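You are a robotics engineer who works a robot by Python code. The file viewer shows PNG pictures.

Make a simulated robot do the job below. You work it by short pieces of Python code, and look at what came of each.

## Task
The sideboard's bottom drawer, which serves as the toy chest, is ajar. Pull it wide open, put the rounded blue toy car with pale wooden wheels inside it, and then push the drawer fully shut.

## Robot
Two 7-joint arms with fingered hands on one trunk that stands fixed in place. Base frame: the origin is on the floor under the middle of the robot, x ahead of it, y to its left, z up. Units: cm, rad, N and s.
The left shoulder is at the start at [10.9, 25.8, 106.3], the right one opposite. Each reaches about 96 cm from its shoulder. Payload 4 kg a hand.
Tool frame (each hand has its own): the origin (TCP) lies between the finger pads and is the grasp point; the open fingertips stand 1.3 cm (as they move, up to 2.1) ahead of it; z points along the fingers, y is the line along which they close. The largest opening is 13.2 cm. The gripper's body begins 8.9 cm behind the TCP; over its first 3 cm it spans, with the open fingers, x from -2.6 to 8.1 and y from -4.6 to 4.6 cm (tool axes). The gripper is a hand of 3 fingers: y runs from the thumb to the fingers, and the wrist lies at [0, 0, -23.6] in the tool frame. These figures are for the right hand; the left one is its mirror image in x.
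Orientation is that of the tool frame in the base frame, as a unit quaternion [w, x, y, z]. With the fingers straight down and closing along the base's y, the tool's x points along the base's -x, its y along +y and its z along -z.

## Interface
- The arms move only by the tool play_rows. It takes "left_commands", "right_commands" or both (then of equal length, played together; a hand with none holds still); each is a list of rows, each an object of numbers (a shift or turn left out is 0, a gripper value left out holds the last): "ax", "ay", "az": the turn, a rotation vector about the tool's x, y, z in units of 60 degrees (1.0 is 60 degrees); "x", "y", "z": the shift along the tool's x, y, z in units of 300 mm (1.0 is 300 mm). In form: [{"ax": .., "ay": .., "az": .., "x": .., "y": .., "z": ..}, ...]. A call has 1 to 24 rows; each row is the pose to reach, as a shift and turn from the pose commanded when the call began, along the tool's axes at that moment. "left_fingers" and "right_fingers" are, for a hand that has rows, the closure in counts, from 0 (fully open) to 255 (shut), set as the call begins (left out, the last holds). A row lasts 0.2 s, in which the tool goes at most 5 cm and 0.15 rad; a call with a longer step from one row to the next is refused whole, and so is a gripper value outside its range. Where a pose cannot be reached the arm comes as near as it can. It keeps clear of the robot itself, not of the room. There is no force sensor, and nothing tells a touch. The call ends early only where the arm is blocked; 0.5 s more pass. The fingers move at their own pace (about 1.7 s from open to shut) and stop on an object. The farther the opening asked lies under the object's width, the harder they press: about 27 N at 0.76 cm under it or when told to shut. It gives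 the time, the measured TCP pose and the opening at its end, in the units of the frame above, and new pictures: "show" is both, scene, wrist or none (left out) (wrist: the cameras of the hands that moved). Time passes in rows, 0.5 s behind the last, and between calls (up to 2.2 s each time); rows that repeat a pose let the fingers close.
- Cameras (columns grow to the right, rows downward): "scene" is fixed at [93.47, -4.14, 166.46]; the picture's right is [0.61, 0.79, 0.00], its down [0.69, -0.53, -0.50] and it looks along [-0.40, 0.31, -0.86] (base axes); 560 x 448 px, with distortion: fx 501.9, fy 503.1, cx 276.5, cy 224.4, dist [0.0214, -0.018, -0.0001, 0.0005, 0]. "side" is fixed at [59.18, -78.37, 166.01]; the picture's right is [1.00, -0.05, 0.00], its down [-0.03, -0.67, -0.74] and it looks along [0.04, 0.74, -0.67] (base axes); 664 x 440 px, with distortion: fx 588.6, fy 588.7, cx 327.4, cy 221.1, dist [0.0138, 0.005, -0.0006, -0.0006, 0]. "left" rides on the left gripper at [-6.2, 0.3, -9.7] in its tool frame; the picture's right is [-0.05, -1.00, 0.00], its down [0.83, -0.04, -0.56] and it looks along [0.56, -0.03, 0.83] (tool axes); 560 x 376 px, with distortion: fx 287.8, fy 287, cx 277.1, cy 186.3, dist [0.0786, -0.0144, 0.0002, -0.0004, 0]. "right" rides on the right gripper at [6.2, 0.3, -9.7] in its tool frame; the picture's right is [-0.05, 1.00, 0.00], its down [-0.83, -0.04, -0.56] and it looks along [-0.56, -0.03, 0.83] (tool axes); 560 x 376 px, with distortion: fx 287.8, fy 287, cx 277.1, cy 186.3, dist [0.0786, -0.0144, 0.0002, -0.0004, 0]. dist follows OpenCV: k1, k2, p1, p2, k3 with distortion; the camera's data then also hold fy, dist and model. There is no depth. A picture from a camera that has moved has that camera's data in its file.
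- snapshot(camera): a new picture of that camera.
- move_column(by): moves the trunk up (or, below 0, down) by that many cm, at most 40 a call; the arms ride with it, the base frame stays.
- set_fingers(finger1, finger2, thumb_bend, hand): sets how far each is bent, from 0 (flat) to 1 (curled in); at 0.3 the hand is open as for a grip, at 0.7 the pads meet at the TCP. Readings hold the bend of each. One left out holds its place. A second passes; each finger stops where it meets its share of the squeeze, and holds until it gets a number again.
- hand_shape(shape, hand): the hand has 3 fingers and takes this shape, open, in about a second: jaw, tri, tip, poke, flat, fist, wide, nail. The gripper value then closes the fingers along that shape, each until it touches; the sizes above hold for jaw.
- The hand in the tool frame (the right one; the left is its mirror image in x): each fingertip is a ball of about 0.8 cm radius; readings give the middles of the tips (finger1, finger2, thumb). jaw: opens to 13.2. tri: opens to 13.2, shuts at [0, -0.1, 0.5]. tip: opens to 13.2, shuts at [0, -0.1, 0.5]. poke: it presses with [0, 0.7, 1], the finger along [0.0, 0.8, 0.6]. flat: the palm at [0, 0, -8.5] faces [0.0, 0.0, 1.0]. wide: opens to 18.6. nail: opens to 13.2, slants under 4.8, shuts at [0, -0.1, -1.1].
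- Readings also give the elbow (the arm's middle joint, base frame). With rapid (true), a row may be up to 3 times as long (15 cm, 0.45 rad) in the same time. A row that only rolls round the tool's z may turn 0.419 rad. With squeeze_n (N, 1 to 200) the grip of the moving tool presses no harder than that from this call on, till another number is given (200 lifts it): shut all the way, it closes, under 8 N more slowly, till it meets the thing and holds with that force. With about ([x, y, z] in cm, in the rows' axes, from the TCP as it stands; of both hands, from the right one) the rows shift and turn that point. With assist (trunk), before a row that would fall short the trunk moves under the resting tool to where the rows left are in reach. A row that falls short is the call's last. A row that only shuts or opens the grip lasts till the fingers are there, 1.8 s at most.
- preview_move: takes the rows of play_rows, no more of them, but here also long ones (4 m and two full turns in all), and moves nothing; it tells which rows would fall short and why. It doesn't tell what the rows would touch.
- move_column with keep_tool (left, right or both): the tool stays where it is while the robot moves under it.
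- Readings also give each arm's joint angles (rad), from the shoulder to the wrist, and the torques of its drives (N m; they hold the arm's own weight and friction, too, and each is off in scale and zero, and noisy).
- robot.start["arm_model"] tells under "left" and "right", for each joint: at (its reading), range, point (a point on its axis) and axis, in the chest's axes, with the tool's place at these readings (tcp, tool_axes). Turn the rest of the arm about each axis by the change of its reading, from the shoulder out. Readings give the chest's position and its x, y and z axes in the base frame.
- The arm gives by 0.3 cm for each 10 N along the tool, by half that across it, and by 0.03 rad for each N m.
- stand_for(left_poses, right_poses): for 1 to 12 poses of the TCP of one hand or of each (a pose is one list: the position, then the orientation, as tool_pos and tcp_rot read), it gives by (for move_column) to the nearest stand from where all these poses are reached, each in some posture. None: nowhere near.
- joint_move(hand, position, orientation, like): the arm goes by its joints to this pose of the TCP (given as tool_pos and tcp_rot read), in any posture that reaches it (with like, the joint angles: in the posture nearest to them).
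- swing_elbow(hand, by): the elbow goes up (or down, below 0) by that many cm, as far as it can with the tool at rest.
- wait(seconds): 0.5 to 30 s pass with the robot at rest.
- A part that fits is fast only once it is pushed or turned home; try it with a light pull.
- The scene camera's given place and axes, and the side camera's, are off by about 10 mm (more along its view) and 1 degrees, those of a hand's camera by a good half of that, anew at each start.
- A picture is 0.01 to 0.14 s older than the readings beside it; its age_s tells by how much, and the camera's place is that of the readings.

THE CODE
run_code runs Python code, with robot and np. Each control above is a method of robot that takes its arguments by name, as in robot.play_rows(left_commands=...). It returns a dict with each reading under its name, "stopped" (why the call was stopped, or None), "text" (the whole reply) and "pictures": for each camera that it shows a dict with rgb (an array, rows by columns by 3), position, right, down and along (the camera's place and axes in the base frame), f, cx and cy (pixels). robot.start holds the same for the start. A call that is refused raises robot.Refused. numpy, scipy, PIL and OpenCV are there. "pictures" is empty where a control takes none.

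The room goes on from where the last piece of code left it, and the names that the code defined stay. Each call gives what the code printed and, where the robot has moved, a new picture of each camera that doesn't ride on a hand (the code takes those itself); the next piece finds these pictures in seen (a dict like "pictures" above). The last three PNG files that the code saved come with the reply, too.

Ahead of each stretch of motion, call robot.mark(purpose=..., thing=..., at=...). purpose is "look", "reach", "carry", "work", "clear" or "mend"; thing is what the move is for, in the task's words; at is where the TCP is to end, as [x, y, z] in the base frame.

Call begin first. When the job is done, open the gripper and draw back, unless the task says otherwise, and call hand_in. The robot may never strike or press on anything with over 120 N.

Request:
begin()

```text
The code runs in /workdir/runs/start0.
time_s: 0.0
left_tool_pos: [52.87, 42.46, 113.36]
left_tcp_rot: [0.001, -0.002, 1.0, 0.0]
left_opening: 13.19
left_shape: jaw
left_bend: [0.3, 0.3, 0.3]
left_fingertips: [[-1.14, 7.4, 0.48], [1.18, 7.41, 0.49], [-0.05, -7.5, 0.33]]
left_joint angles: [2.889, 1.112, -2.101, 1.435, -1.211, 2.016, -1.283]
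left_joint torques: [12.46, -10.38, 8.39, -0.9, 0.89, 0.05, -0.29]
left_elbow: [21.43, 54.96, 120.15]
right_tool_pos: [56.02, 2.0, 113.41]
right_tcp_rot: [-0.001, 0.0, 1.0, -0.001]
right_opening: 13.19
right_shape: jaw
right_bend: [0.3, 0.3, 0.3]
right_fingertips: [[1.19, 7.47, 0.47], [-1.23, 7.41, 0.45], [-0.05, -7.46, 0.44]]
right_joint angles: [2.274, 0.206, -1.215, 1.485, 1.957, -2.011, -0.133]
right_joint torques: [20.63, 4.31, 7.18, -3.49, -0.84, 0.22, -0.22]
right_elbow: [41.81, -29.83, 120.35]
trunk travel left (down, up): [-11.5, 34.7]
chest position: [7.74, 0.15, 107.32]
chest axes: [[0.9519, -0.0002, -0.3064], [-0.0004, 1.0, -0.0018], [0.3064, 0.0019, 0.9519]]
at 0 s; pictures: scene, side
```

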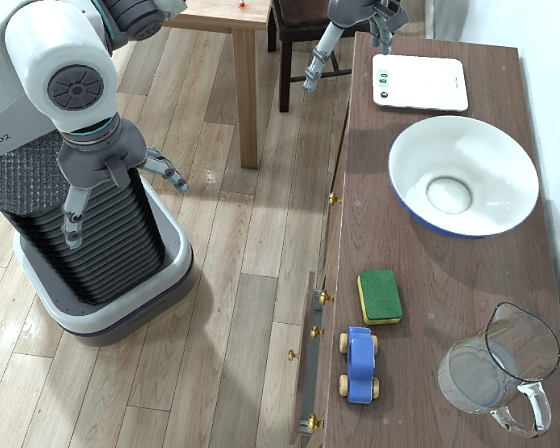

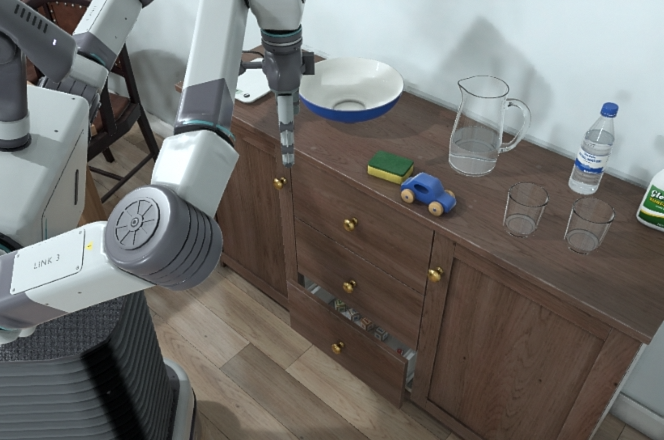

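```python
from PIL import Image
import cv2, json
print(robot.start.keys())
for k,v in robot.start.items():
    if k not in ('pictures','text'): print(k, v)
for k,p in robot.start['pictures'].items():
    print(k,{a:b for a,b in p.items() if a!='rgb'})
def save(p,name,box=None,s=2):
    im=Image.fromarray(p['rgb'] if isinstance(p,dict) else p)
    if box: im=im.crop(box)
    im=im.resize((int(im.width*s),int(im.height*s)),Image.LANCZOS); im.save(name)
P0=robot.start['pictures']
save(P0['scene'],'a.png',(240,170,460,448),4)
save(P0['side'],'b.png',(240,130,500,430),4)
print([m for m in dir(robot) if not m.startswith('_')])
```

```text
dict_keys(['stopped', 'text', 'time_s', 'left_tool_pos', 'left_tcp_rot', 'left_opening', 'left_shape', 'left_bend', 'left_fingertips', 'left_joint angles', 'left_joint torques', 'left_elbow', 'right_tool_pos', 'right_tcp_rot', 'right_opening', 'right_shape', 'right_bend', 'right_fingertips', 'right_joint angles', 'right_joint torques', 'right_elbow', 'trunk travel left (down, up)', 'chest position', 'chest axes', 'pictures', 'arm_model'])
stopped None
time_s 0.0
left_tool_pos [52.87, 42.46, 113.36]
left_tcp_rot [0.001, -0.002, 1.0, 0.0]
left_opening 13.19
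left_shape jaw
left_bend [0.3, 0.3, 0.3]
left_fingertips [[-1.14, 7.4, 0.48], [1.18, 7.41, 0.49], [-0.05, -7.5, 0.33]]
left_joint angles [2.889, 1.112, -2.101, 1.435, -1.211, 2.016, -1.283]
left_joint torques [12.46, -10.38, 8.39, -0.9, 0.89, 0.05, -0.29]
left_elbow [21.43, 54.96, 120.15]
right_tool_pos [56.02, 2.0, 113.41]
right_tcp_rot [-0.001, 0.0, 1.0, -0.001]
right_opening 13.19
right_shape jaw
right_bend [0.3, 0.3, 0.3]
right_fingertips [[1.19, 7.47, 0.47], [-1.23, 7.41, 0.45], [-0.05, -7.46, 0.44]]
right_joint angles [2.274, 0.206, -1.215, 1.485, 1.957, -2.011, -0.133]
right_joint torques [20.63, 4.31, 7.18, -3.49, -0.84, 0.22, -0.22]
right_elbow [41.81, -29.83, 120.35]
trunk travel left (down, up) [-11.5, 34.7]
chest position [7.74, 0.15, 107.32]
chest axes [[0.9519, -0.0002, -0.3064], [-0.0004, 1.0, -0.0018], [0.3064, 0.0019, 0.9519]]
arm_model {'left': {'at': [2.88922, 1.11247, -2.10173, 1.43501, -1.21091, 2.01655, -1.28247], 'range': [[-1.15192, 2.96706], [-0.40143, 2.56563], [-2.56563, 2.56563], [0.03491, 2.51327], [-2.86234, 2.86234], [-2.00713, 2.00713], [-3.00197, 3.00197]], 'point': [[3.41, 18.27, 0.0], [3.4, 25.62, 0.01], [4.5, 34.76, 4.4], [9.21, 54.86, 16.6], [17.46, 54.75, 25.76], [33.14, 41.99, 42.33], [34.85, 42.0, 37.11]], 'axis': [[0.0006, -1.0, -0.0017], [-0.9696, -0.001, 0.2446], [-0.1077, -0.8961, -0.4305], [0.725, 0.2255, -0.6508], [-0.6886, 0.2574, -0.6779], [0.269, 0.9589, 0.0908], [-0.3107, -0.0028, 0.9505]], 'slides': [False, False, False, False, False, False, False], 'tcp': [40.49, 42.05, 19.87], 'tool_axes': [[-0.9505, -0.0005, -0.3107], [-0.0014, 1.0, 0.0025], [0.3107, 0.0028, -0.9505]]}, 'right': {'at': [2.27469, 0.20508, -1.21405, 1.48562, 1.95634, -2.01044, -0.13247], 'range': [[-1.15192, 2.96706], [-0.40143, 2.56563], [-2.56563, 2.56563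], [0.03491, 2.51327], [-2.86234, 2.86234], [-2.00713, 2.00713], [-3.00197, 3.00197]], 'point': [[3.43, -18.66, -0.07], [3.43, -26.01, -0.08], [11.0, -28.09, 6.41], [28.41, -30.06, 22.79], [30.53, -20.28, 29.98], [36.18, 1.55, 43.22], [37.89, 1.57, 37.99]], 'axis': [[0.0006, -1.0, -0.0017], [0.6512, 0.0017, -0.7589], [0.7431, -0.2044, 0.6372], [-0.664, -0.3434, 0.6642], [-0.0195, 0.896, 0.4437], [0.9423, -0.1318, 0.3076], [0.3106, 0.0024, -0.9505]], 'slides': [False, False, False, False, False, False, False], 'tcp': [43.52, 1.61, 20.75], 'tool_axes': [[-0.9505, -0.0004, -0.3106], [-0.0011, 1.0, 0.0022], [0.3106, 0.0024, -0.9505]]}}
scene {'position': array([ 93.47,  -4.14, 166.46]), 'right': array([0.6099, 0.7925, 0.    ]), 'down': array([ 0.6853, -0.5275, -0.5022]), 'along': array([-0.3979,  0.3063, -0.8648]), 'f': 501.9, 'cx': 276.5, 'cy': 224.4, 'fy': 503.1, 'dist': array([ 0.0214, -0.018 , -0.0001,  0.0005,  0.    ]), 'model': 'radial', 'age_s': 0.114}
right {'position': array([ 49.93,   2.47, 123.02]), 'right': array([ 0.0502,  0.9987, -0.0016]), 'down': array([ 0.8308, -0.0409,  0.5551]), 'along': array([ 0.5543, -0.0291, -0.8318]), 'f': 287.8, 'cx': 277.1, 'cy': 186.3, 'fy': 287.0, 'dist': array([ 0.0786, -0.0144,  0.0002, -0.0004,  0.    ]), 'model': 'radial', 'age_s': 0.116}
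left {'position': array([ 58.96,  42.83, 122.95]), 'right': array([ 5.310e-02, -9.986e-01,  9.000e-04]), 'down': array([-0.8297, -0.0436,  0.5565]), 'along': array([-0.5557, -0.0303, -0.8309]), 'f': 287.8, 'cx': 277.1, 'cy': 186.3, 'fy': 287.0, 'dist': array([ 0.0786, -0.0144,  0.0002, -0.0004,  0.    ]), 'model': 'radial', 'age_s': 0.118}
side {'position': array([ 59.18, -78.37, 166.01]), 'right': array([ 0.9988, -0.0489,  0.    ]), 'down': array([-0.0327, -0.6669, -0.7444]), 'along': array([ 0.0364,  0.7435, -0.6677]), 'f': 588.6, 'cx': 327.4, 'cy': 221.1, 'fy': 588.7, 'dist': array([ 0.0138,  0.005 , -0.0006, -0.0006,  0.    ]), 'model': 'radial', 'age_s': 0.131}
['Refused', 'start']
at 0 s; pictures: a.png, b.png
```

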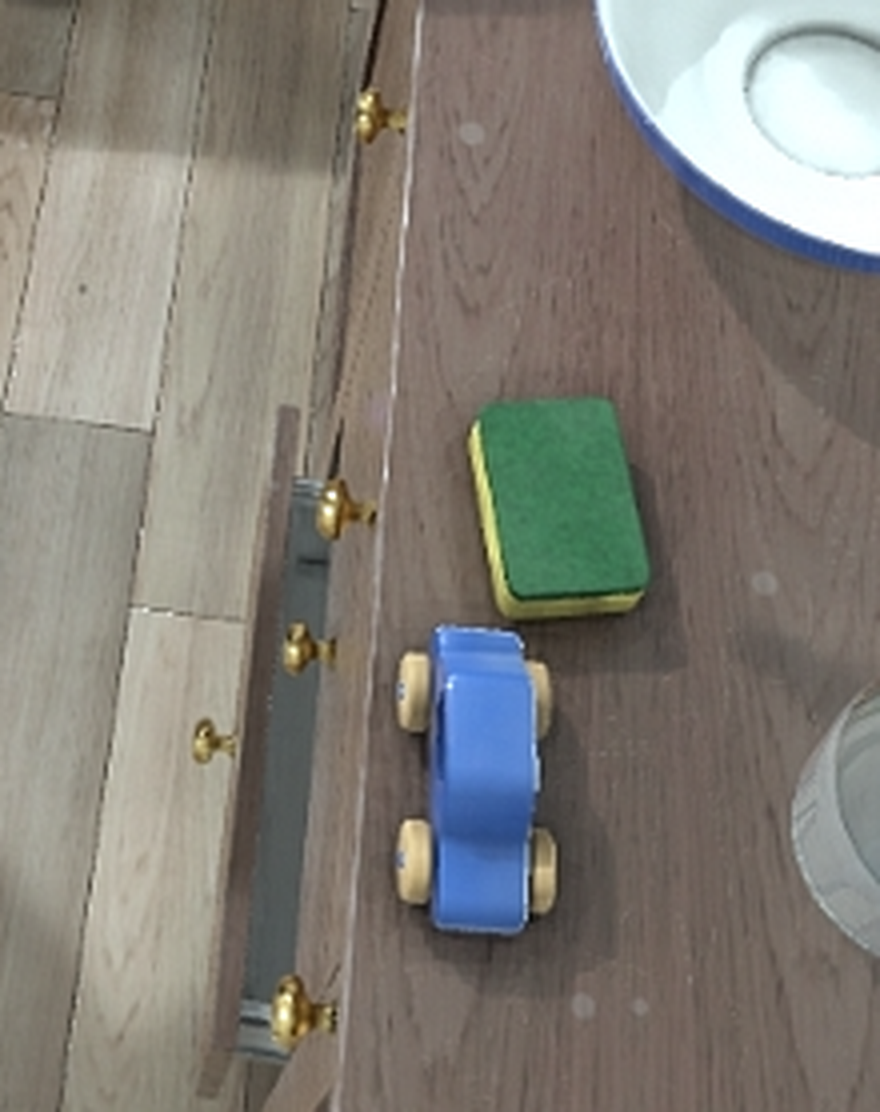

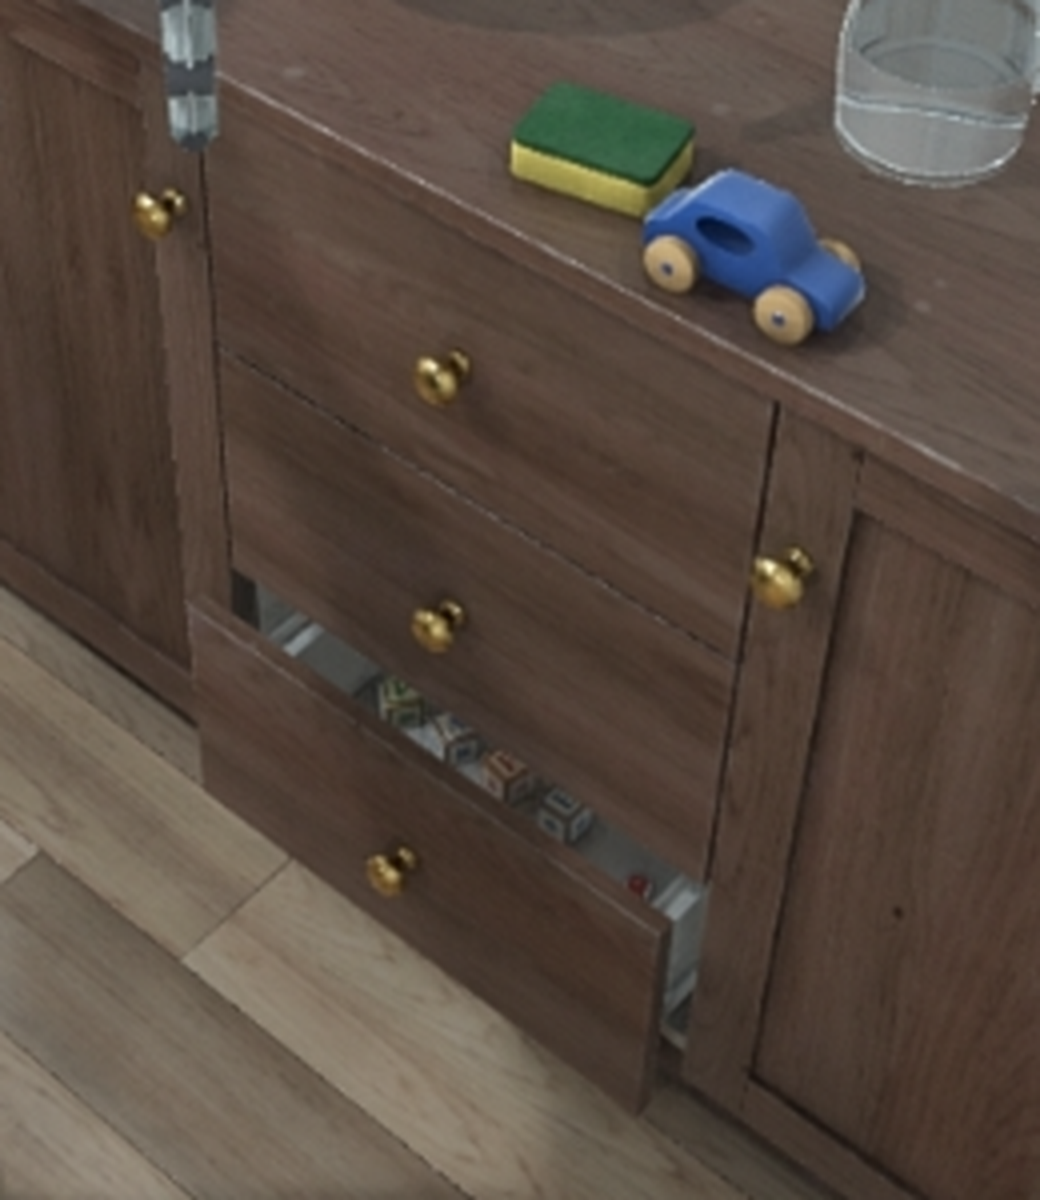

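```python
def ray(p,u,v):
    K=np.array([[p['f'],0,p['cx']],[0,p['fy'],p['cy']],[0,0,1.]])
    n=cv2.undistortPoints(np.array([[[u,v]]],float),K,np.array(p['dist'],float))[0,0]
    d=np.array(p['right'])*n[0]+np.array(p['down'])*n[1]+np.array(p['along'])
    return np.array(p['position'],float),d/np.linalg.norm(d)
def proj(p,X):
    X=np.atleast_2d(np.array(X,float))-np.array(p['position'])
    C=np.stack([X@p['right'],X@p['down'],X@p['along']],1)
    K=np.array([[p['f'],0,p['cx']],[0,p['fy'],p['cy']],[0,0,1.]])
    return cv2.projectPoints(C,np.zeros(3),np.zeros(3),K,np.array(p['dist'],float))[0][:,0]
def tri(*obs):
    A=np.zeros((3,3));b=np.zeros(3);rs=[]
    for p,u,v in obs:
        o,d=ray(p,u,v);M=np.eye(3)-np.outer(d,d);A+=M;b+=M@o;rs.append((o,M))
    X=np.linalg.solve(A,b)
    return X,[round(float(np.linalg.norm(M@(X-o))),2) for o,M in rs]
def onz(p,u,v,z):
    o,d=ray(p,u,v);return o+d*(z-o[2])/d[2]
np.set_printoptions(precision=2,suppress=True,linewidth=150)
sa=lambda x,y:(P0['scene'],240+x/4-.375-.125,170+y/4-.5)
sb=lambda x,y:(P0['side'],240+x/4-.5,130+y/4-.5)
for n,a,b in [('bottom knob',(203,742),(387,875)),('mid knob',(296,648),(433,630)),('top knob',(333,510),(436,381)),('Ldoor',(368,117),(153,215)),('Rdoor',(289,1013),(777,583)),
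 ('drawer corner far',(280,407),(190,603)),('drawer corner near',(198,1095),(662,930)),('wheel far',(401,692),(667,268)),('wheel near',(400,861),(779,319)),('sponge c',(513,597),(645,187))]:
    print(n,*tri(sa(*a),sb(*b)))
save(P0['right'],'a.png',None,2);save(P0['left'],'b.png',None,2);save(P0['side'],'c.png',None,2)
```

```text
bottom knob [65.86 22.13 27.68] [0.85, 0.85]
mid knob [69.07 26.03 49.02] [0.71, 0.71]
top knob [69.04 26.64 70.61] [0.44, 0.44]
Ldoor [51.91 43.7  70.52] [0.28, 0.28]
Rdoor [86.35  9.5  70.37] [0.72, 0.72]
drawer corner far [52.62 39.09 38.18] [0.55, 0.55]
drawer corner near [83.23  7.3  40.34] [0.28, 0.28]
wheel far [80.6  18.99 85.24] [0.44, 0.44]
wheel near [85.74 14.45 85.31] [0.53, 0.53]
sponge c [80.38 25.25 85.86] [0.29, 0.29]
at 0 s; pictures: a.png, b.png, c.png
```

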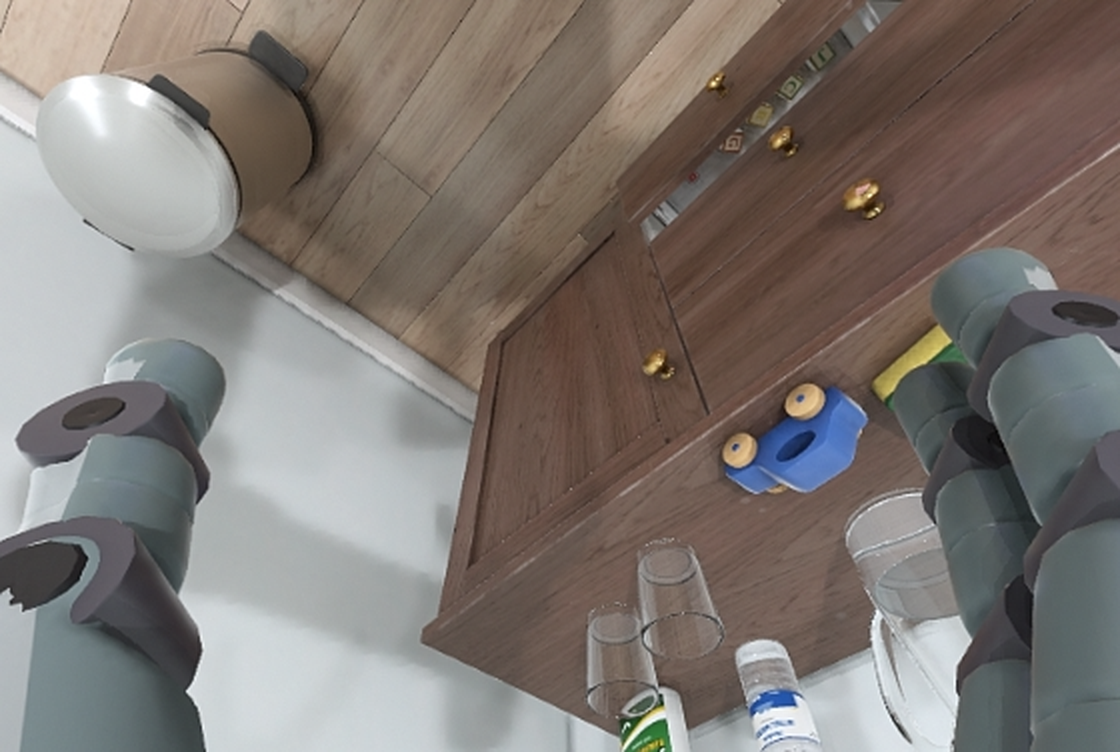

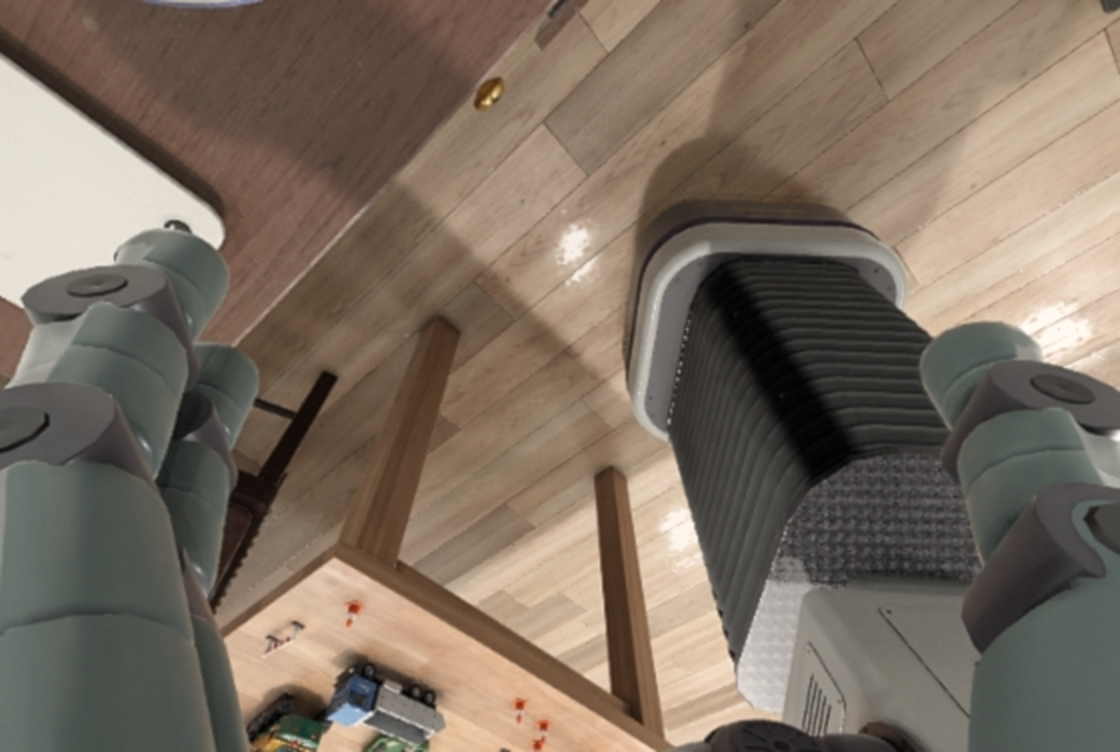

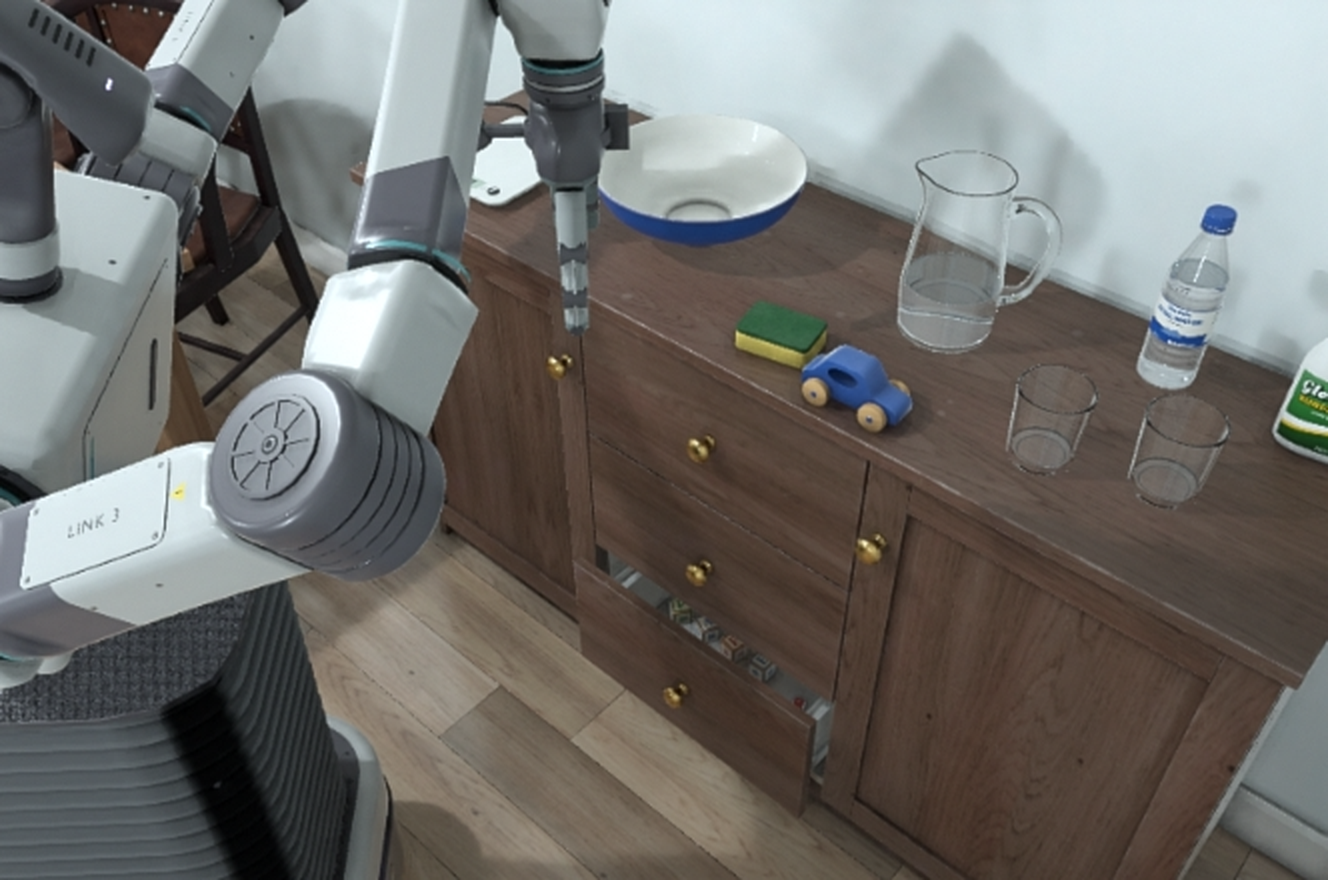

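```python
from PIL import ImageDraw
def zoom(p,cs,name,r=14,s=10,cols=4,marks=None,gain=1.0):
    rgb=p['rgb'] if isinstance(p,dict) else p
    n=len(cs);rows=(n+cols-1)//cols;W=2*r*s
    out=Image.new('RGB',(W*min(cols,n),W*rows))
    for i,(u,v) in enumerate(cs):
        M=np.array([[1/s,0,u-r+0.5/s],[0,1/s,v-r+0.5/s]])
        t=cv2.warpAffine(rgb,M,(W,W),flags=cv2.INTER_CUBIC|cv2.WARP_INVERSE_MAP)
        t=np.clip(t*float(gain),0,255).astype(np.uint8)
        im=Image.fromarray(t);d=ImageDraw.Draw(im)
        c=W//2
        for a,b in [((c-6,c),(c+6,c)),((c,c-6),(c,c+6))]: d.line([a,b],fill=(255,0,0))
        d.text((3,3),f"{i}: {u:.1f},{v:.1f}",fill=(0,255,255)); d.rectangle([0,0,W-1,W-1],outline=(0,0,0))
        out.paste(im,((i%cols)*W,(i//cols)*W))
    out.save(name)
for cam in ['scene','side']:
    for h in ['left','right']:
        from scipy.spatial.transform import Rotation as Rot
        q=robot.start[h+'_tcp_rot'];R=Rot.from_quat([*q[1:],q[0]]).as_matrix()
        T=np.array(robot.start[h+'_fingertips'])@R.T+robot.start[h+'_tool_pos']
        print(cam,h,proj(P0[cam],T).tolist())
zoom(P0['scene'],[(290.2,355),(313.5,331.5),(322.8,297),(331.5,198.7),(311.7,422.8),(339.8,342.5),(339.5,384.8),(309.5,271.3),(289,443),(73,242),(183,189),(309,87)],'a.png',gain=1.2)
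zoom(P0['side'],[(336.3,348.3),(347.8,287),(348.5,224.8),(277.8,183.3),(433.8,275.3),(406.3,196.5),(434.3,209.3),(287,280.3),(405,362),(287.5,161),(400,408),(290,326)],'b.png',gain=1.6)
zoom(P0['right'],[(356.5,41),(389.5,70),(430,97.5),(327,181.5),(401.5,201),(369,224.5),(316.5,111.5),(308,92),(211,319)],'c.png',gain=1.4)
```

```text
scene left [[396.511237994211, 40.34867261395527], [386.14159986799484, 32.46043399531521], [318.98504200311635, 78.12892782642425]]
scene right [[178.99332488876126, 172.58188834241105], [188.57900481515986, 184.86001468284695], [78.85388345932569, 240.34922625166394]]
side left [[275.57679494030464, 14.140896416303207], [265.0694534300506, 14.398298391638463], [269.26699252552237, 43.54684150425041]]
side right [[276.77660586638774, 110.23973494910247], [290.9662869487899, 109.99028760214408], [283.4941703331983, 161.54454376877902]]
at 0 s; pictures: a.png, b.png, c.png
```

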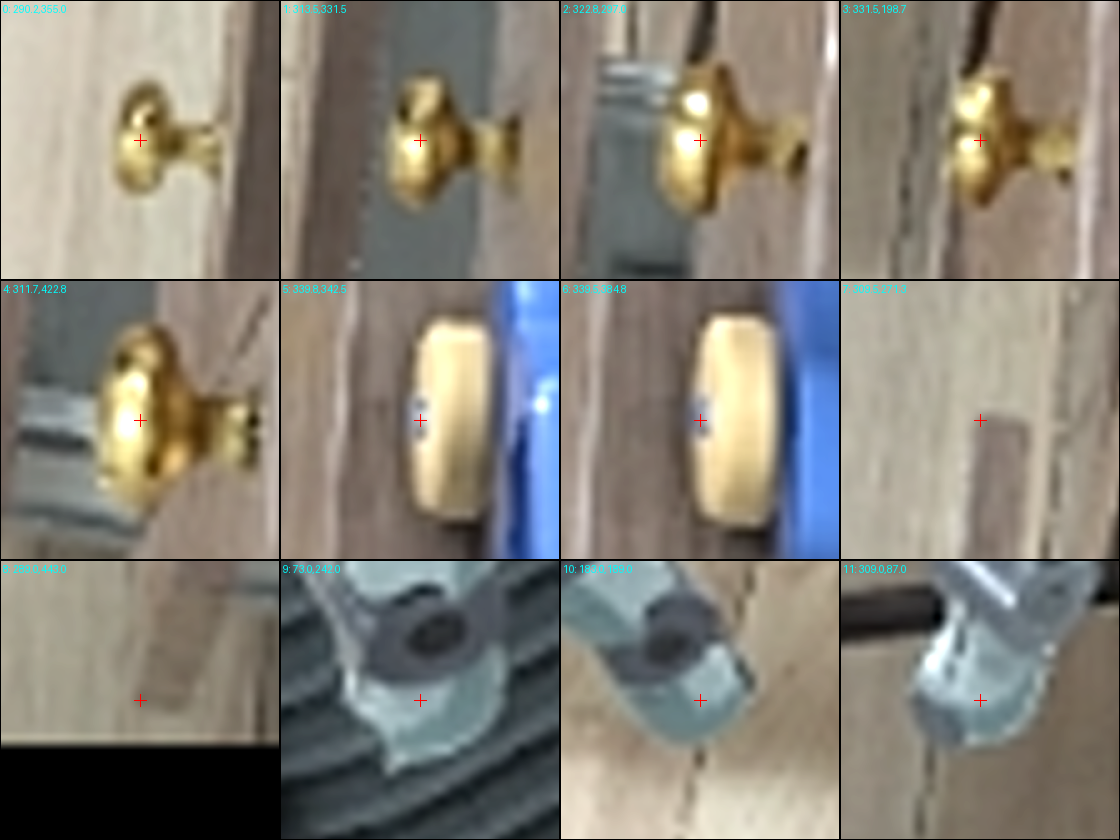

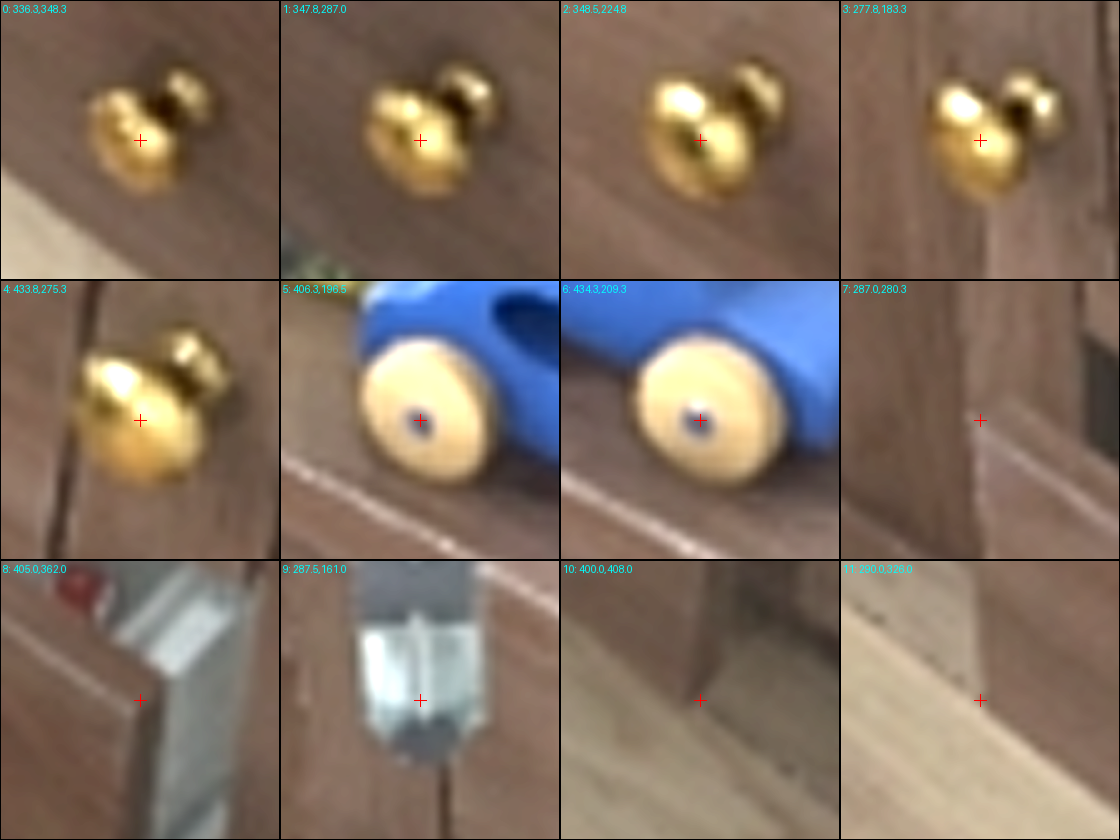

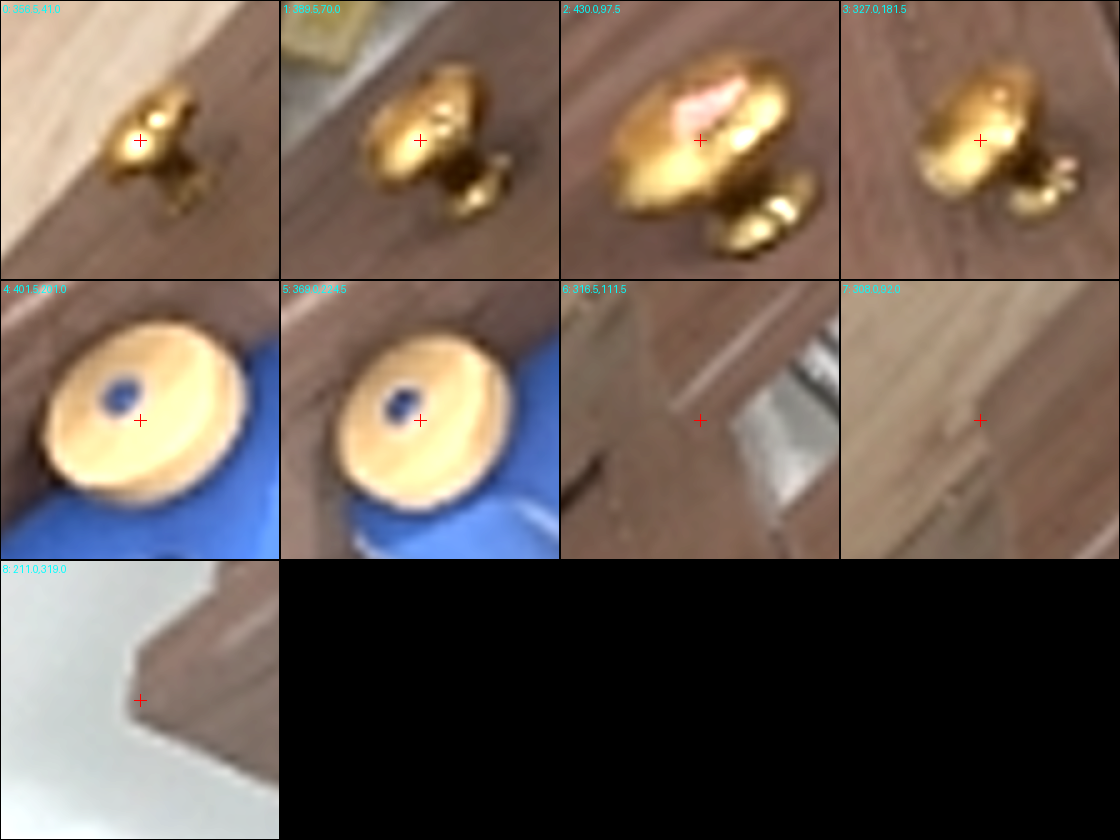

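```python
from scipy.optimize import least_squares
def Rq(q): return Rot.from_quat([*q[1:],q[0]]).as_matrix()
def qR(R):
    q=Rot.from_matrix(R).as_quat();return [float(q[3]),float(q[0]),float(q[1]),float(q[2])]
def tips(r,h): return np.array(r[h+'_fingertips'])@Rq(r[h+'_tcp_rot']).T+r[h+'_tool_pos']
CAMS=['scene','side','left','right']
def corr(p,c):
    # c: 6 params in camera axes
    A=np.stack([p['right'],p['down'],p['along']],1)
    U,_,V=np.linalg.svd(A);A=U@V
    B=A@Rot.from_rotvec(c[3:]).as_matrix()
    o=dict(p);o['position']=np.array(p['position'])+A@c[:3];o['right'],o['down'],o['along']=B[:,0],B[:,1],B[:,2];return o
OBS=[] # (cam, pic, name, u, v, sigma)
def add(P,name,sig=0.5,**k):
    for c,(u,v) in k.items(): OBS.append((c,P[c],name,u,v,sig))
add(P0,'kb',scene=(290.4,354.8),side=(335.9,348.4),right=(357.2,40.6))
add(P0,'km',scene=(313.5,331.6),side=(347.6,287),right=(390,68.8))
add(P0,'kt',scene=(322.6,296.8),side=(348.5,224.7),right=(430,96.9))
add(P0,'kL',scene=(331.4,198.4),side=(277.6,183.4),left=(244,46.5))
add(P0,'kR',scene=(311.5,422.6),side=(433.8,275.2),right=(327,180.6))
add(P0,'w1',scene=(339.8,342.3),side=(406.3,196.7),right=(399.5,198.6))
add(P0,'w2',scene=(339.6,384.6),side=(434.2,209.4),right=(367.1,223))
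add(P0,'dfar',0.8,scene=(309.2,271),side=(286.6,280.6))
add(P0,'dnear',0.8,scene=(288.9,443.3),side=(404.2,363.5),right=(313.7,110.6))
add(P0,'floor1',0.8,scene=(272.3,321.3),side=(285.8,370))
KNOWN={}
tr,tl=tips(robot.start,'right'),tips(robot.start,'left')
KNOWN['rth0']=tr[2];KNOWN['rf20']=tr[1];KNOWN['lth0']=tl[2]
add(P0,'rth0',1.5,scene=(73.8,240.7),side=(287.6,160))
add(P0,'rf20',1.5,scene=(181.5,187.5))
add(P0,'lth0',1.5,scene=(308,86))
def bundle(extra=None,verbose=True):
    names=sorted({o[2] for o in OBS}-set(KNOWN))
    X0=[]
    for n in names:
        ob=[(o[1],o[3],o[4]) for o in OBS if o[2]==n]
        X0.append(tri(*ob)[0])
    def un(x):
        C={c:x[6*i:6*i+6] for i,c in enumerate(CAMS)}
        X={n:x[24+3*i:27+3*i] for i,n in enumerate(names)};X.update(KNOWN);return C,X
    def res(x):
        C,X=un(x);r=[]
        for c,p,n,u,v,s in OBS: r+=list((proj(corr(p,C[c]),X[n])[0]-[u,v])/s)
        for c in CAMS:
            k=1 if c in('scene','side') else .55
            r+=list(C[c][:3]/(np.array([.8,.8,1.3])*k))+list(C[c][3:]/(0.014*k))
        for n in names:
            if n.startswith('floor'): r.append(X[n][2]/0.1)
        r+=[(X['kL'][2]-X['kR'][2])/.05,(X['w1'][2]-X['w2'][2])/.1,(X['dfar'][2]-X['dnear'][2])/.1]+list((X['km'][:2]-X['kt'][:2])/.1)
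        if extra: r+=list(extra(X))
        return np.array(r)
    s=least_squares(res,np.r_[np.zeros(24),np.ravel(X0)],x_scale='jac')
    C,X=un(s.x);cov=np.linalg.inv(s.jac.T@s.jac);sd=np.sqrt(np.diag(cov))
    if verbose:
        print('cost',s.cost,len(s.fun))
        for c in CAMS: print(c,C[c][:3],np.degrees(C[c][3:]))
        for i,n in enumerate(names): print(n,X[n],sd[24+3*i:27+3*i])
        for i,o in enumerate(OBS):
            e=s.fun[2*i:2*i+2]
            if np.abs(e).max()>1.8: print('  res',o[0],o[2],e*o[5])
    return C,X
C,X=bundle()
t=X['kR']-X['kL'];t[2]=0;t/=np.linalg.norm(t);n=np.array([t[1],-t[0],0]);Z=np.array([0,0,1.])
print(t,n,np.degrees(np.arctan2(-n[1],-n[0])))
for k,v in X.items(): print(k,np.array([(v-X['km'])@t,(v-X['km'])@n,v[2]]))
```

```text
cost 66.10110795267596 94
scene [ 0.11  0.33 -1.74] [ 0.52  1.02 -0.45]
side [ 0.07  0.21 -1.89] [ 0.   -0.53  0.53]
left [-0.23  0.06  0.01] [-0.06 -0.2  -0.1 ]
right [-0.17 -0.18 -0.01] [-0.38 -0.07 -0.05]
dfar [50.69 44.83 31.03] [0.42 0.49 0.63]
dnear [83.39 11.48 31.03] [0.4  0.38 0.62]
floor1 [48.26 33.41  0.  ] [0.5  0.54 0.1 ]
kL [50.35 48.6  66.54] [0.31 0.32 0.37]
kR [86.8  12.   66.54] [0.29 0.26 0.37]
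kb [64.91 26.8  19.67] [0.4  0.42 0.69]
km [68.52 30.32 43.13] [0.3  0.3  0.53]
kt [68.55 30.33 66.69] [0.27 0.28 0.39]
w1 [80.83 21.81 82.27] [0.23 0.23 0.33]
w2 [86.22 17.01 82.28] [0.25 0.23 0.33]
  res scene dnear [ 1.24 -5.83]
  res side dnear [2.8  2.94]
  res right dnear [-2.58  2.3 ]
[ 0.71 -0.71  0.  ] [-0.71 -0.71  0.  ] 44.87961478243612
dfar [-22.87   2.39  31.03]
dnear [23.84  2.75 31.03]
floor1 [-16.49  12.17   0.  ]
kL [-25.77  -0.03  66.54]
kR [25.88 -0.03 66.54]
kb [-0.05  5.03 19.67]
km [ 0.    0.   43.13]
kt [ 0.02 -0.03 66.69]
w1 [14.71 -2.72 82.27]
w2 [21.93 -3.15 82.28]
rth0 [ 16.57  34.07 112.98]
rf20 [  6.86  22.74 112.94]
lth0 [-14.27   7.75 113.03]
at 0 s; pictures: none, as the robot has not moved
```

```python
OBS=[o for o in OBS if not (o[2]=='dnear' and o[0]=='scene')]
C,X=bundle()
def frame():
    global t,n,O
    t=X['kR']-X['kL'];t[2]=0;t/=np.linalg.norm(t);n=np.array([t[1],-t[0],0]);O=X['km']*[1,1,0]
    print(t,n,np.degrees(np.arctan2(-n[1],-n[0])))
frame()
S=lambda v: np.array([(v-O)@t,(v-O)@n,v[2]])
Bf=lambda a,b,c: O+a*t+b*n+c*Z
for k,v in X.items(): print(k,S(v))
cp=lambda P,c: corr(P[c],C[c])
print(proj(cp(P0,'scene'),X['dnear']))
zoom(P0['scene'],[(295,425),(272,321),(310,280)],'a.png',r=25,s=8,gain=1.3)
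zoom(P0['side'],[(405,362),(286,370),(290,282)],'b.png',r=25,s=8,gain=1.6)
```

```text
cost 5.9500418132207304 92
scene [ 0.18 -0.12 -2.03] [ 0.17  0.98 -0.39]
side [ 0.1   0.06 -1.04] [-0.17 -0.49  0.68]
left [-0.2  -0.02 -0.09] [ 0.04 -0.19 -0.09]
right [-0.1  -0.21  0.68] [-0.25 -0.02 -0.1 ]
dfar [50.93 44.63 30.72] [0.42 0.5  0.68]
dnear [82.73 12.4  30.73] [0.43 0.42 0.68]
floor1 [48.57 33.01  0.  ] [0.5  0.54 0.1 ]
kL [50.5  48.61 66.09] [0.31 0.32 0.38]
kR [86.93 11.98 66.09] [0.29 0.26 0.37]
kb [65.06 26.74 19.17] [0.4  0.42 0.7 ]
km [68.65 30.29 42.65] [0.31 0.3  0.53]
kt [68.68 30.3  66.29] [0.27 0.28 0.39]
w1 [80.92 21.85 81.8 ] [0.23 0.23 0.33]
w2 [86.33 17.04 81.8 ] [0.25 0.24 0.33]
[ 0.71 -0.71  0.  ] [-0.71 -0.71  0.  ] 44.83918305495595
dfar [-22.66   2.45  30.72]
dnear [22.61  2.63 30.73]
floor1 [-16.09  12.32   0.  ]
kL [-25.79  -0.05  66.09]
kR [25.87 -0.05 66.09]
kb [-0.01  5.05 19.17]
km [ 0.    0.   42.65]
kt [ 0.01 -0.03 66.29]
w1 [14.64 -2.75 81.8 ]
w2 [21.85 -3.19 81.8 ]
rth0 [ 16.48  34.13 112.98]
rf20 [  6.77  22.81 112.94]
lth0 [-14.38   7.84 113.03]
[[291.47 430.74]]
at 0 s; pictures: a.png, b.png
```

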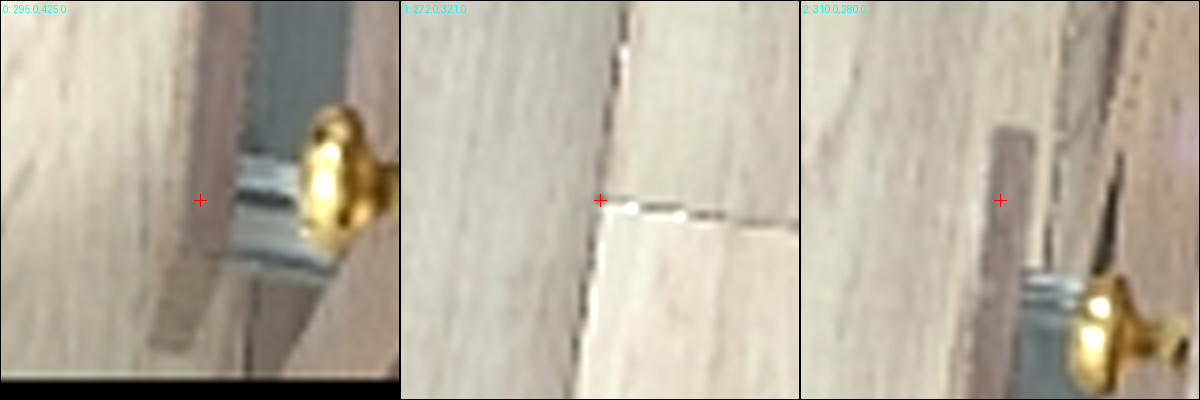

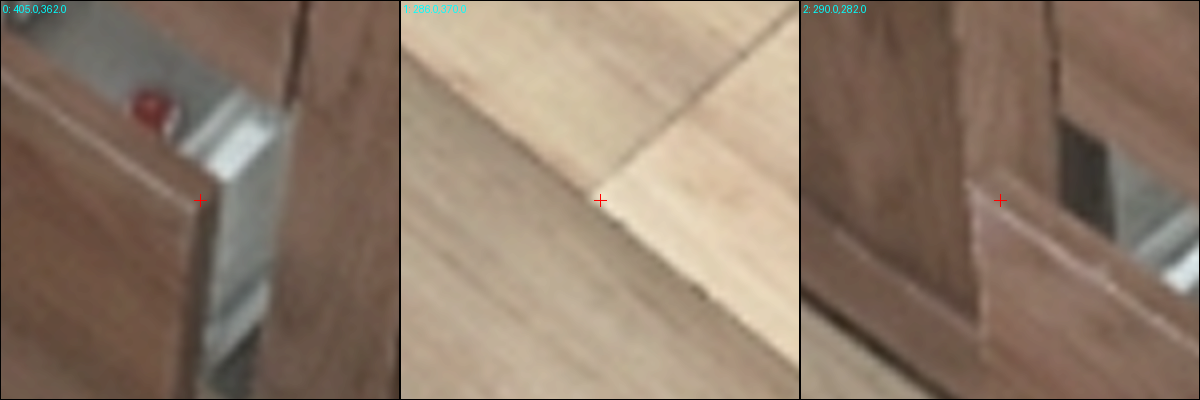

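```python
def Rk(th,sg=-1,yaw=0):
    th=np.radians(th);z=np.cos(th)*(-n)-np.sin(th)*Z;y=sg*t;x=np.cross(y,z)
    return Rot.from_rotvec(Z*np.radians(yaw)).as_matrix()@np.stack([x,y,z],1)
pose=lambda p,R:[float(a) for a in p]+qR(R)
for h in ['left','right']:
  for sg in (-1,1):
    for th in (30,45,55,65,75):
        out=[]
        for ds in ([5],[0,5],[0,5,20,30],[0,5,20,30,38]):
            try:
                r=robot.stand_for(**{h+'_poses':[pose(Bf(0,d,19.2),Rk(th,sg)) for d in ds]})
                out.append(r.get('by', r['text']))
            except robot.Refused as e: out.append(str(e))
        print(h,sg,th,out)
print(r)
```

```text
left -1 30 [None, None, None, None]
left -1 45 [-10.0, None, None, None]
left -1 55 [-10.0, None, None, None]
left -1 65 [-10.0, -10.0, -10.0, -10.0]
left -1 75 [-10.0, None, None, None]
left 1 30 [None, None, None, None]
left 1 45 [-10.0, None, None, None]
left 1 55 [-10.0, None, None, None]
left 1 65 [-10.0, -10.0, -10.0, -10.0]
left 1 75 [-10.0, None, None, None]
right -1 30 [None, None, None, None]
right -1 45 [None, None, None, None]
right -1 55 [None, None, None, None]
right -1 65 [None, None, None, None]
right -1 75 [None, None, None, None]
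right 1 30 [None, None, None, None]
right 1 45 [None, None, None, None]
right 1 55 [None, None, None, None]
right 1 65 [None, None, None, None]
right 1 75 [None, None, None, None]
{'stopped': None, 'text': 'by: None', 'by': None, 'pictures': {}}
at 0 s; pictures: scene, side
```

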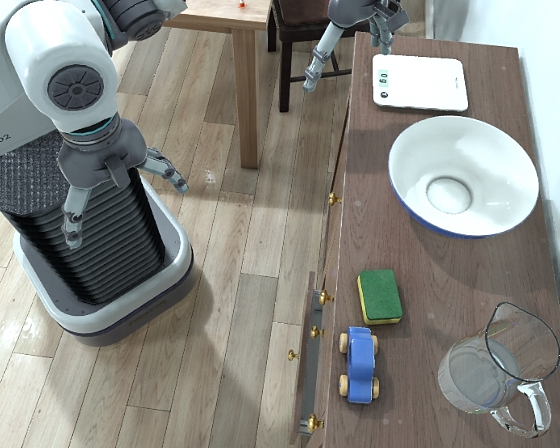

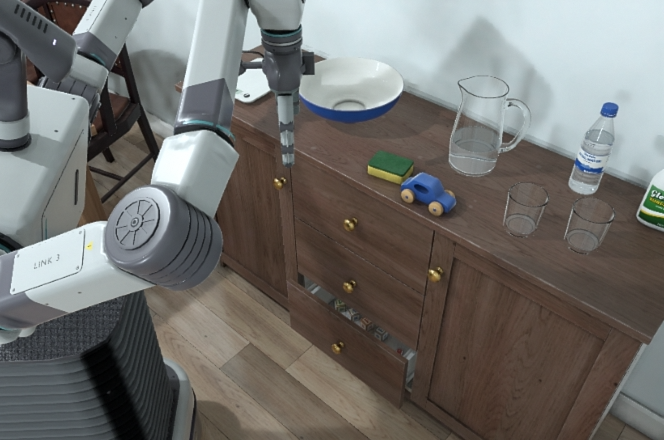

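```python
def Rk(th,roll=0,sg=-1):
    th=np.radians(th);z=np.cos(th)*(-n)-np.sin(th)*Z;y=sg*t;x=np.cross(y,z)
    R=np.stack([x,y,z],1)
    Rr=Rot.from_rotvec(n*np.radians(roll)).as_matrix()
    return Rr@R
print('wrist S for roll +20', S(Bf(0,5,19.2)-23.6*Rk(45,20)[:,2]))
for th in (35,40,45,50,55,60):
  for roll in (10,20,30):
    out=[]
    for d in (0,5,20,30,35,40):
        r=robot.stand_for(left_poses=[pose(Bf(0,d,19.2),Rk(th,roll))]);out.append(r['by'])
    print(th,roll,out)
def overlay(p,polys,name,s=2,box=None):
    im=Image.fromarray(p['rgb']).resize((p['rgb'].shape[1]*s,p['rgb'].shape[0]*s),Image.LANCZOS);d=ImageDraw.Draw(im)
    for pl,col in polys:
        pl=np.atleast_2d(np.array(pl,float))
        if len(pl)>1: pl=np.concatenate([np.linspace(a,b,8) for a,b in zip(pl[:-1],pl[1:])])
        pl=pl[(pl-p['position'])@p['along']>1]
        if not len(pl): continue
        uv=(proj(p,pl)+.5)*s
        if len(uv)==1: d.ellipse([*(uv[0]-2),*(uv[0]+2)],outline=col)
        else: d.line([tuple(a) for a in uv],fill=col)
    if box: im=im.crop([b*s for b in box])
    im.save(name)
def rect(a0,a1,b0,b1,z): return [Bf(a0,b0,z),Bf(a1,b0,z),Bf(a1,b1,z),Bf(a0,b1,z),Bf(a0,b0,z)]
polys=[(rect(-22.6,22.6,-2.5,32.5,7.6),'red'),(rect(-22.6,22.6,-2.5,32.5,30.7),'yellow'),([[20,-22,20],[20,22,20],[-20,22,20]],'cyan'),([[20,-22,0],[20,22,0],[-20,22,0]],'blue')]
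for c,f in (('scene','a.png'),('side','b.png'),('left','c.png')): overlay(cp(P0,c),polys,f)
```

```text
wrist S for roll +20 [-5.71 21.69 34.88]
35 10 [None, None, -10.0, -10.0, None, None]
35 20 [None, None, -10.0, -10.0, None, None]
35 30 [None, None, -10.0, -10.0, None, None]
40 10 [None, -10.0, -10.0, -10.0, -10.0, None]
40 20 [None, -10.0, -10.0, -10.0, -10.0, None]
40 30 [None, -10.0, -10.0, -10.0, -10.0, None]
45 10 [-10.0, -10.0, -10.0, -10.0, -10.0, -10.0]
45 20 [-10.0, -10.0, -10.0, -10.0, -10.0, None]
45 30 [-10.0, -10.0, -10.0, -10.0, -10.0, None]
50 10 [-10.0, -10.0, -10.0, -10.0, -10.0, -10.0]
50 20 [-10.0, -10.0, -10.0, -10.0, -10.0, -10.0]
50 30 [-10.0, -10.0, -10.0, -10.0, -10.0, None]
55 10 [-10.0, -10.0, -10.0, -10.0, -10.0, -10.0]
55 20 [-10.0, -10.0, -10.0, -10.0, -10.0, -10.0]
55 30 [-10.0, -10.0, -10.0, -10.0, -10.0, None]
60 10 [-10.0, -10.0, -10.0, -10.0, -10.0, -10.0]
60 20 [-10.0, -10.0, -10.0, -10.0, -10.0, -10.0]
60 30 [-10.0, -10.0, -10.0, -10.0, -10.0, -10.0]
at 0 s; pictures: scene, side, a.png, b.png, c.png
```

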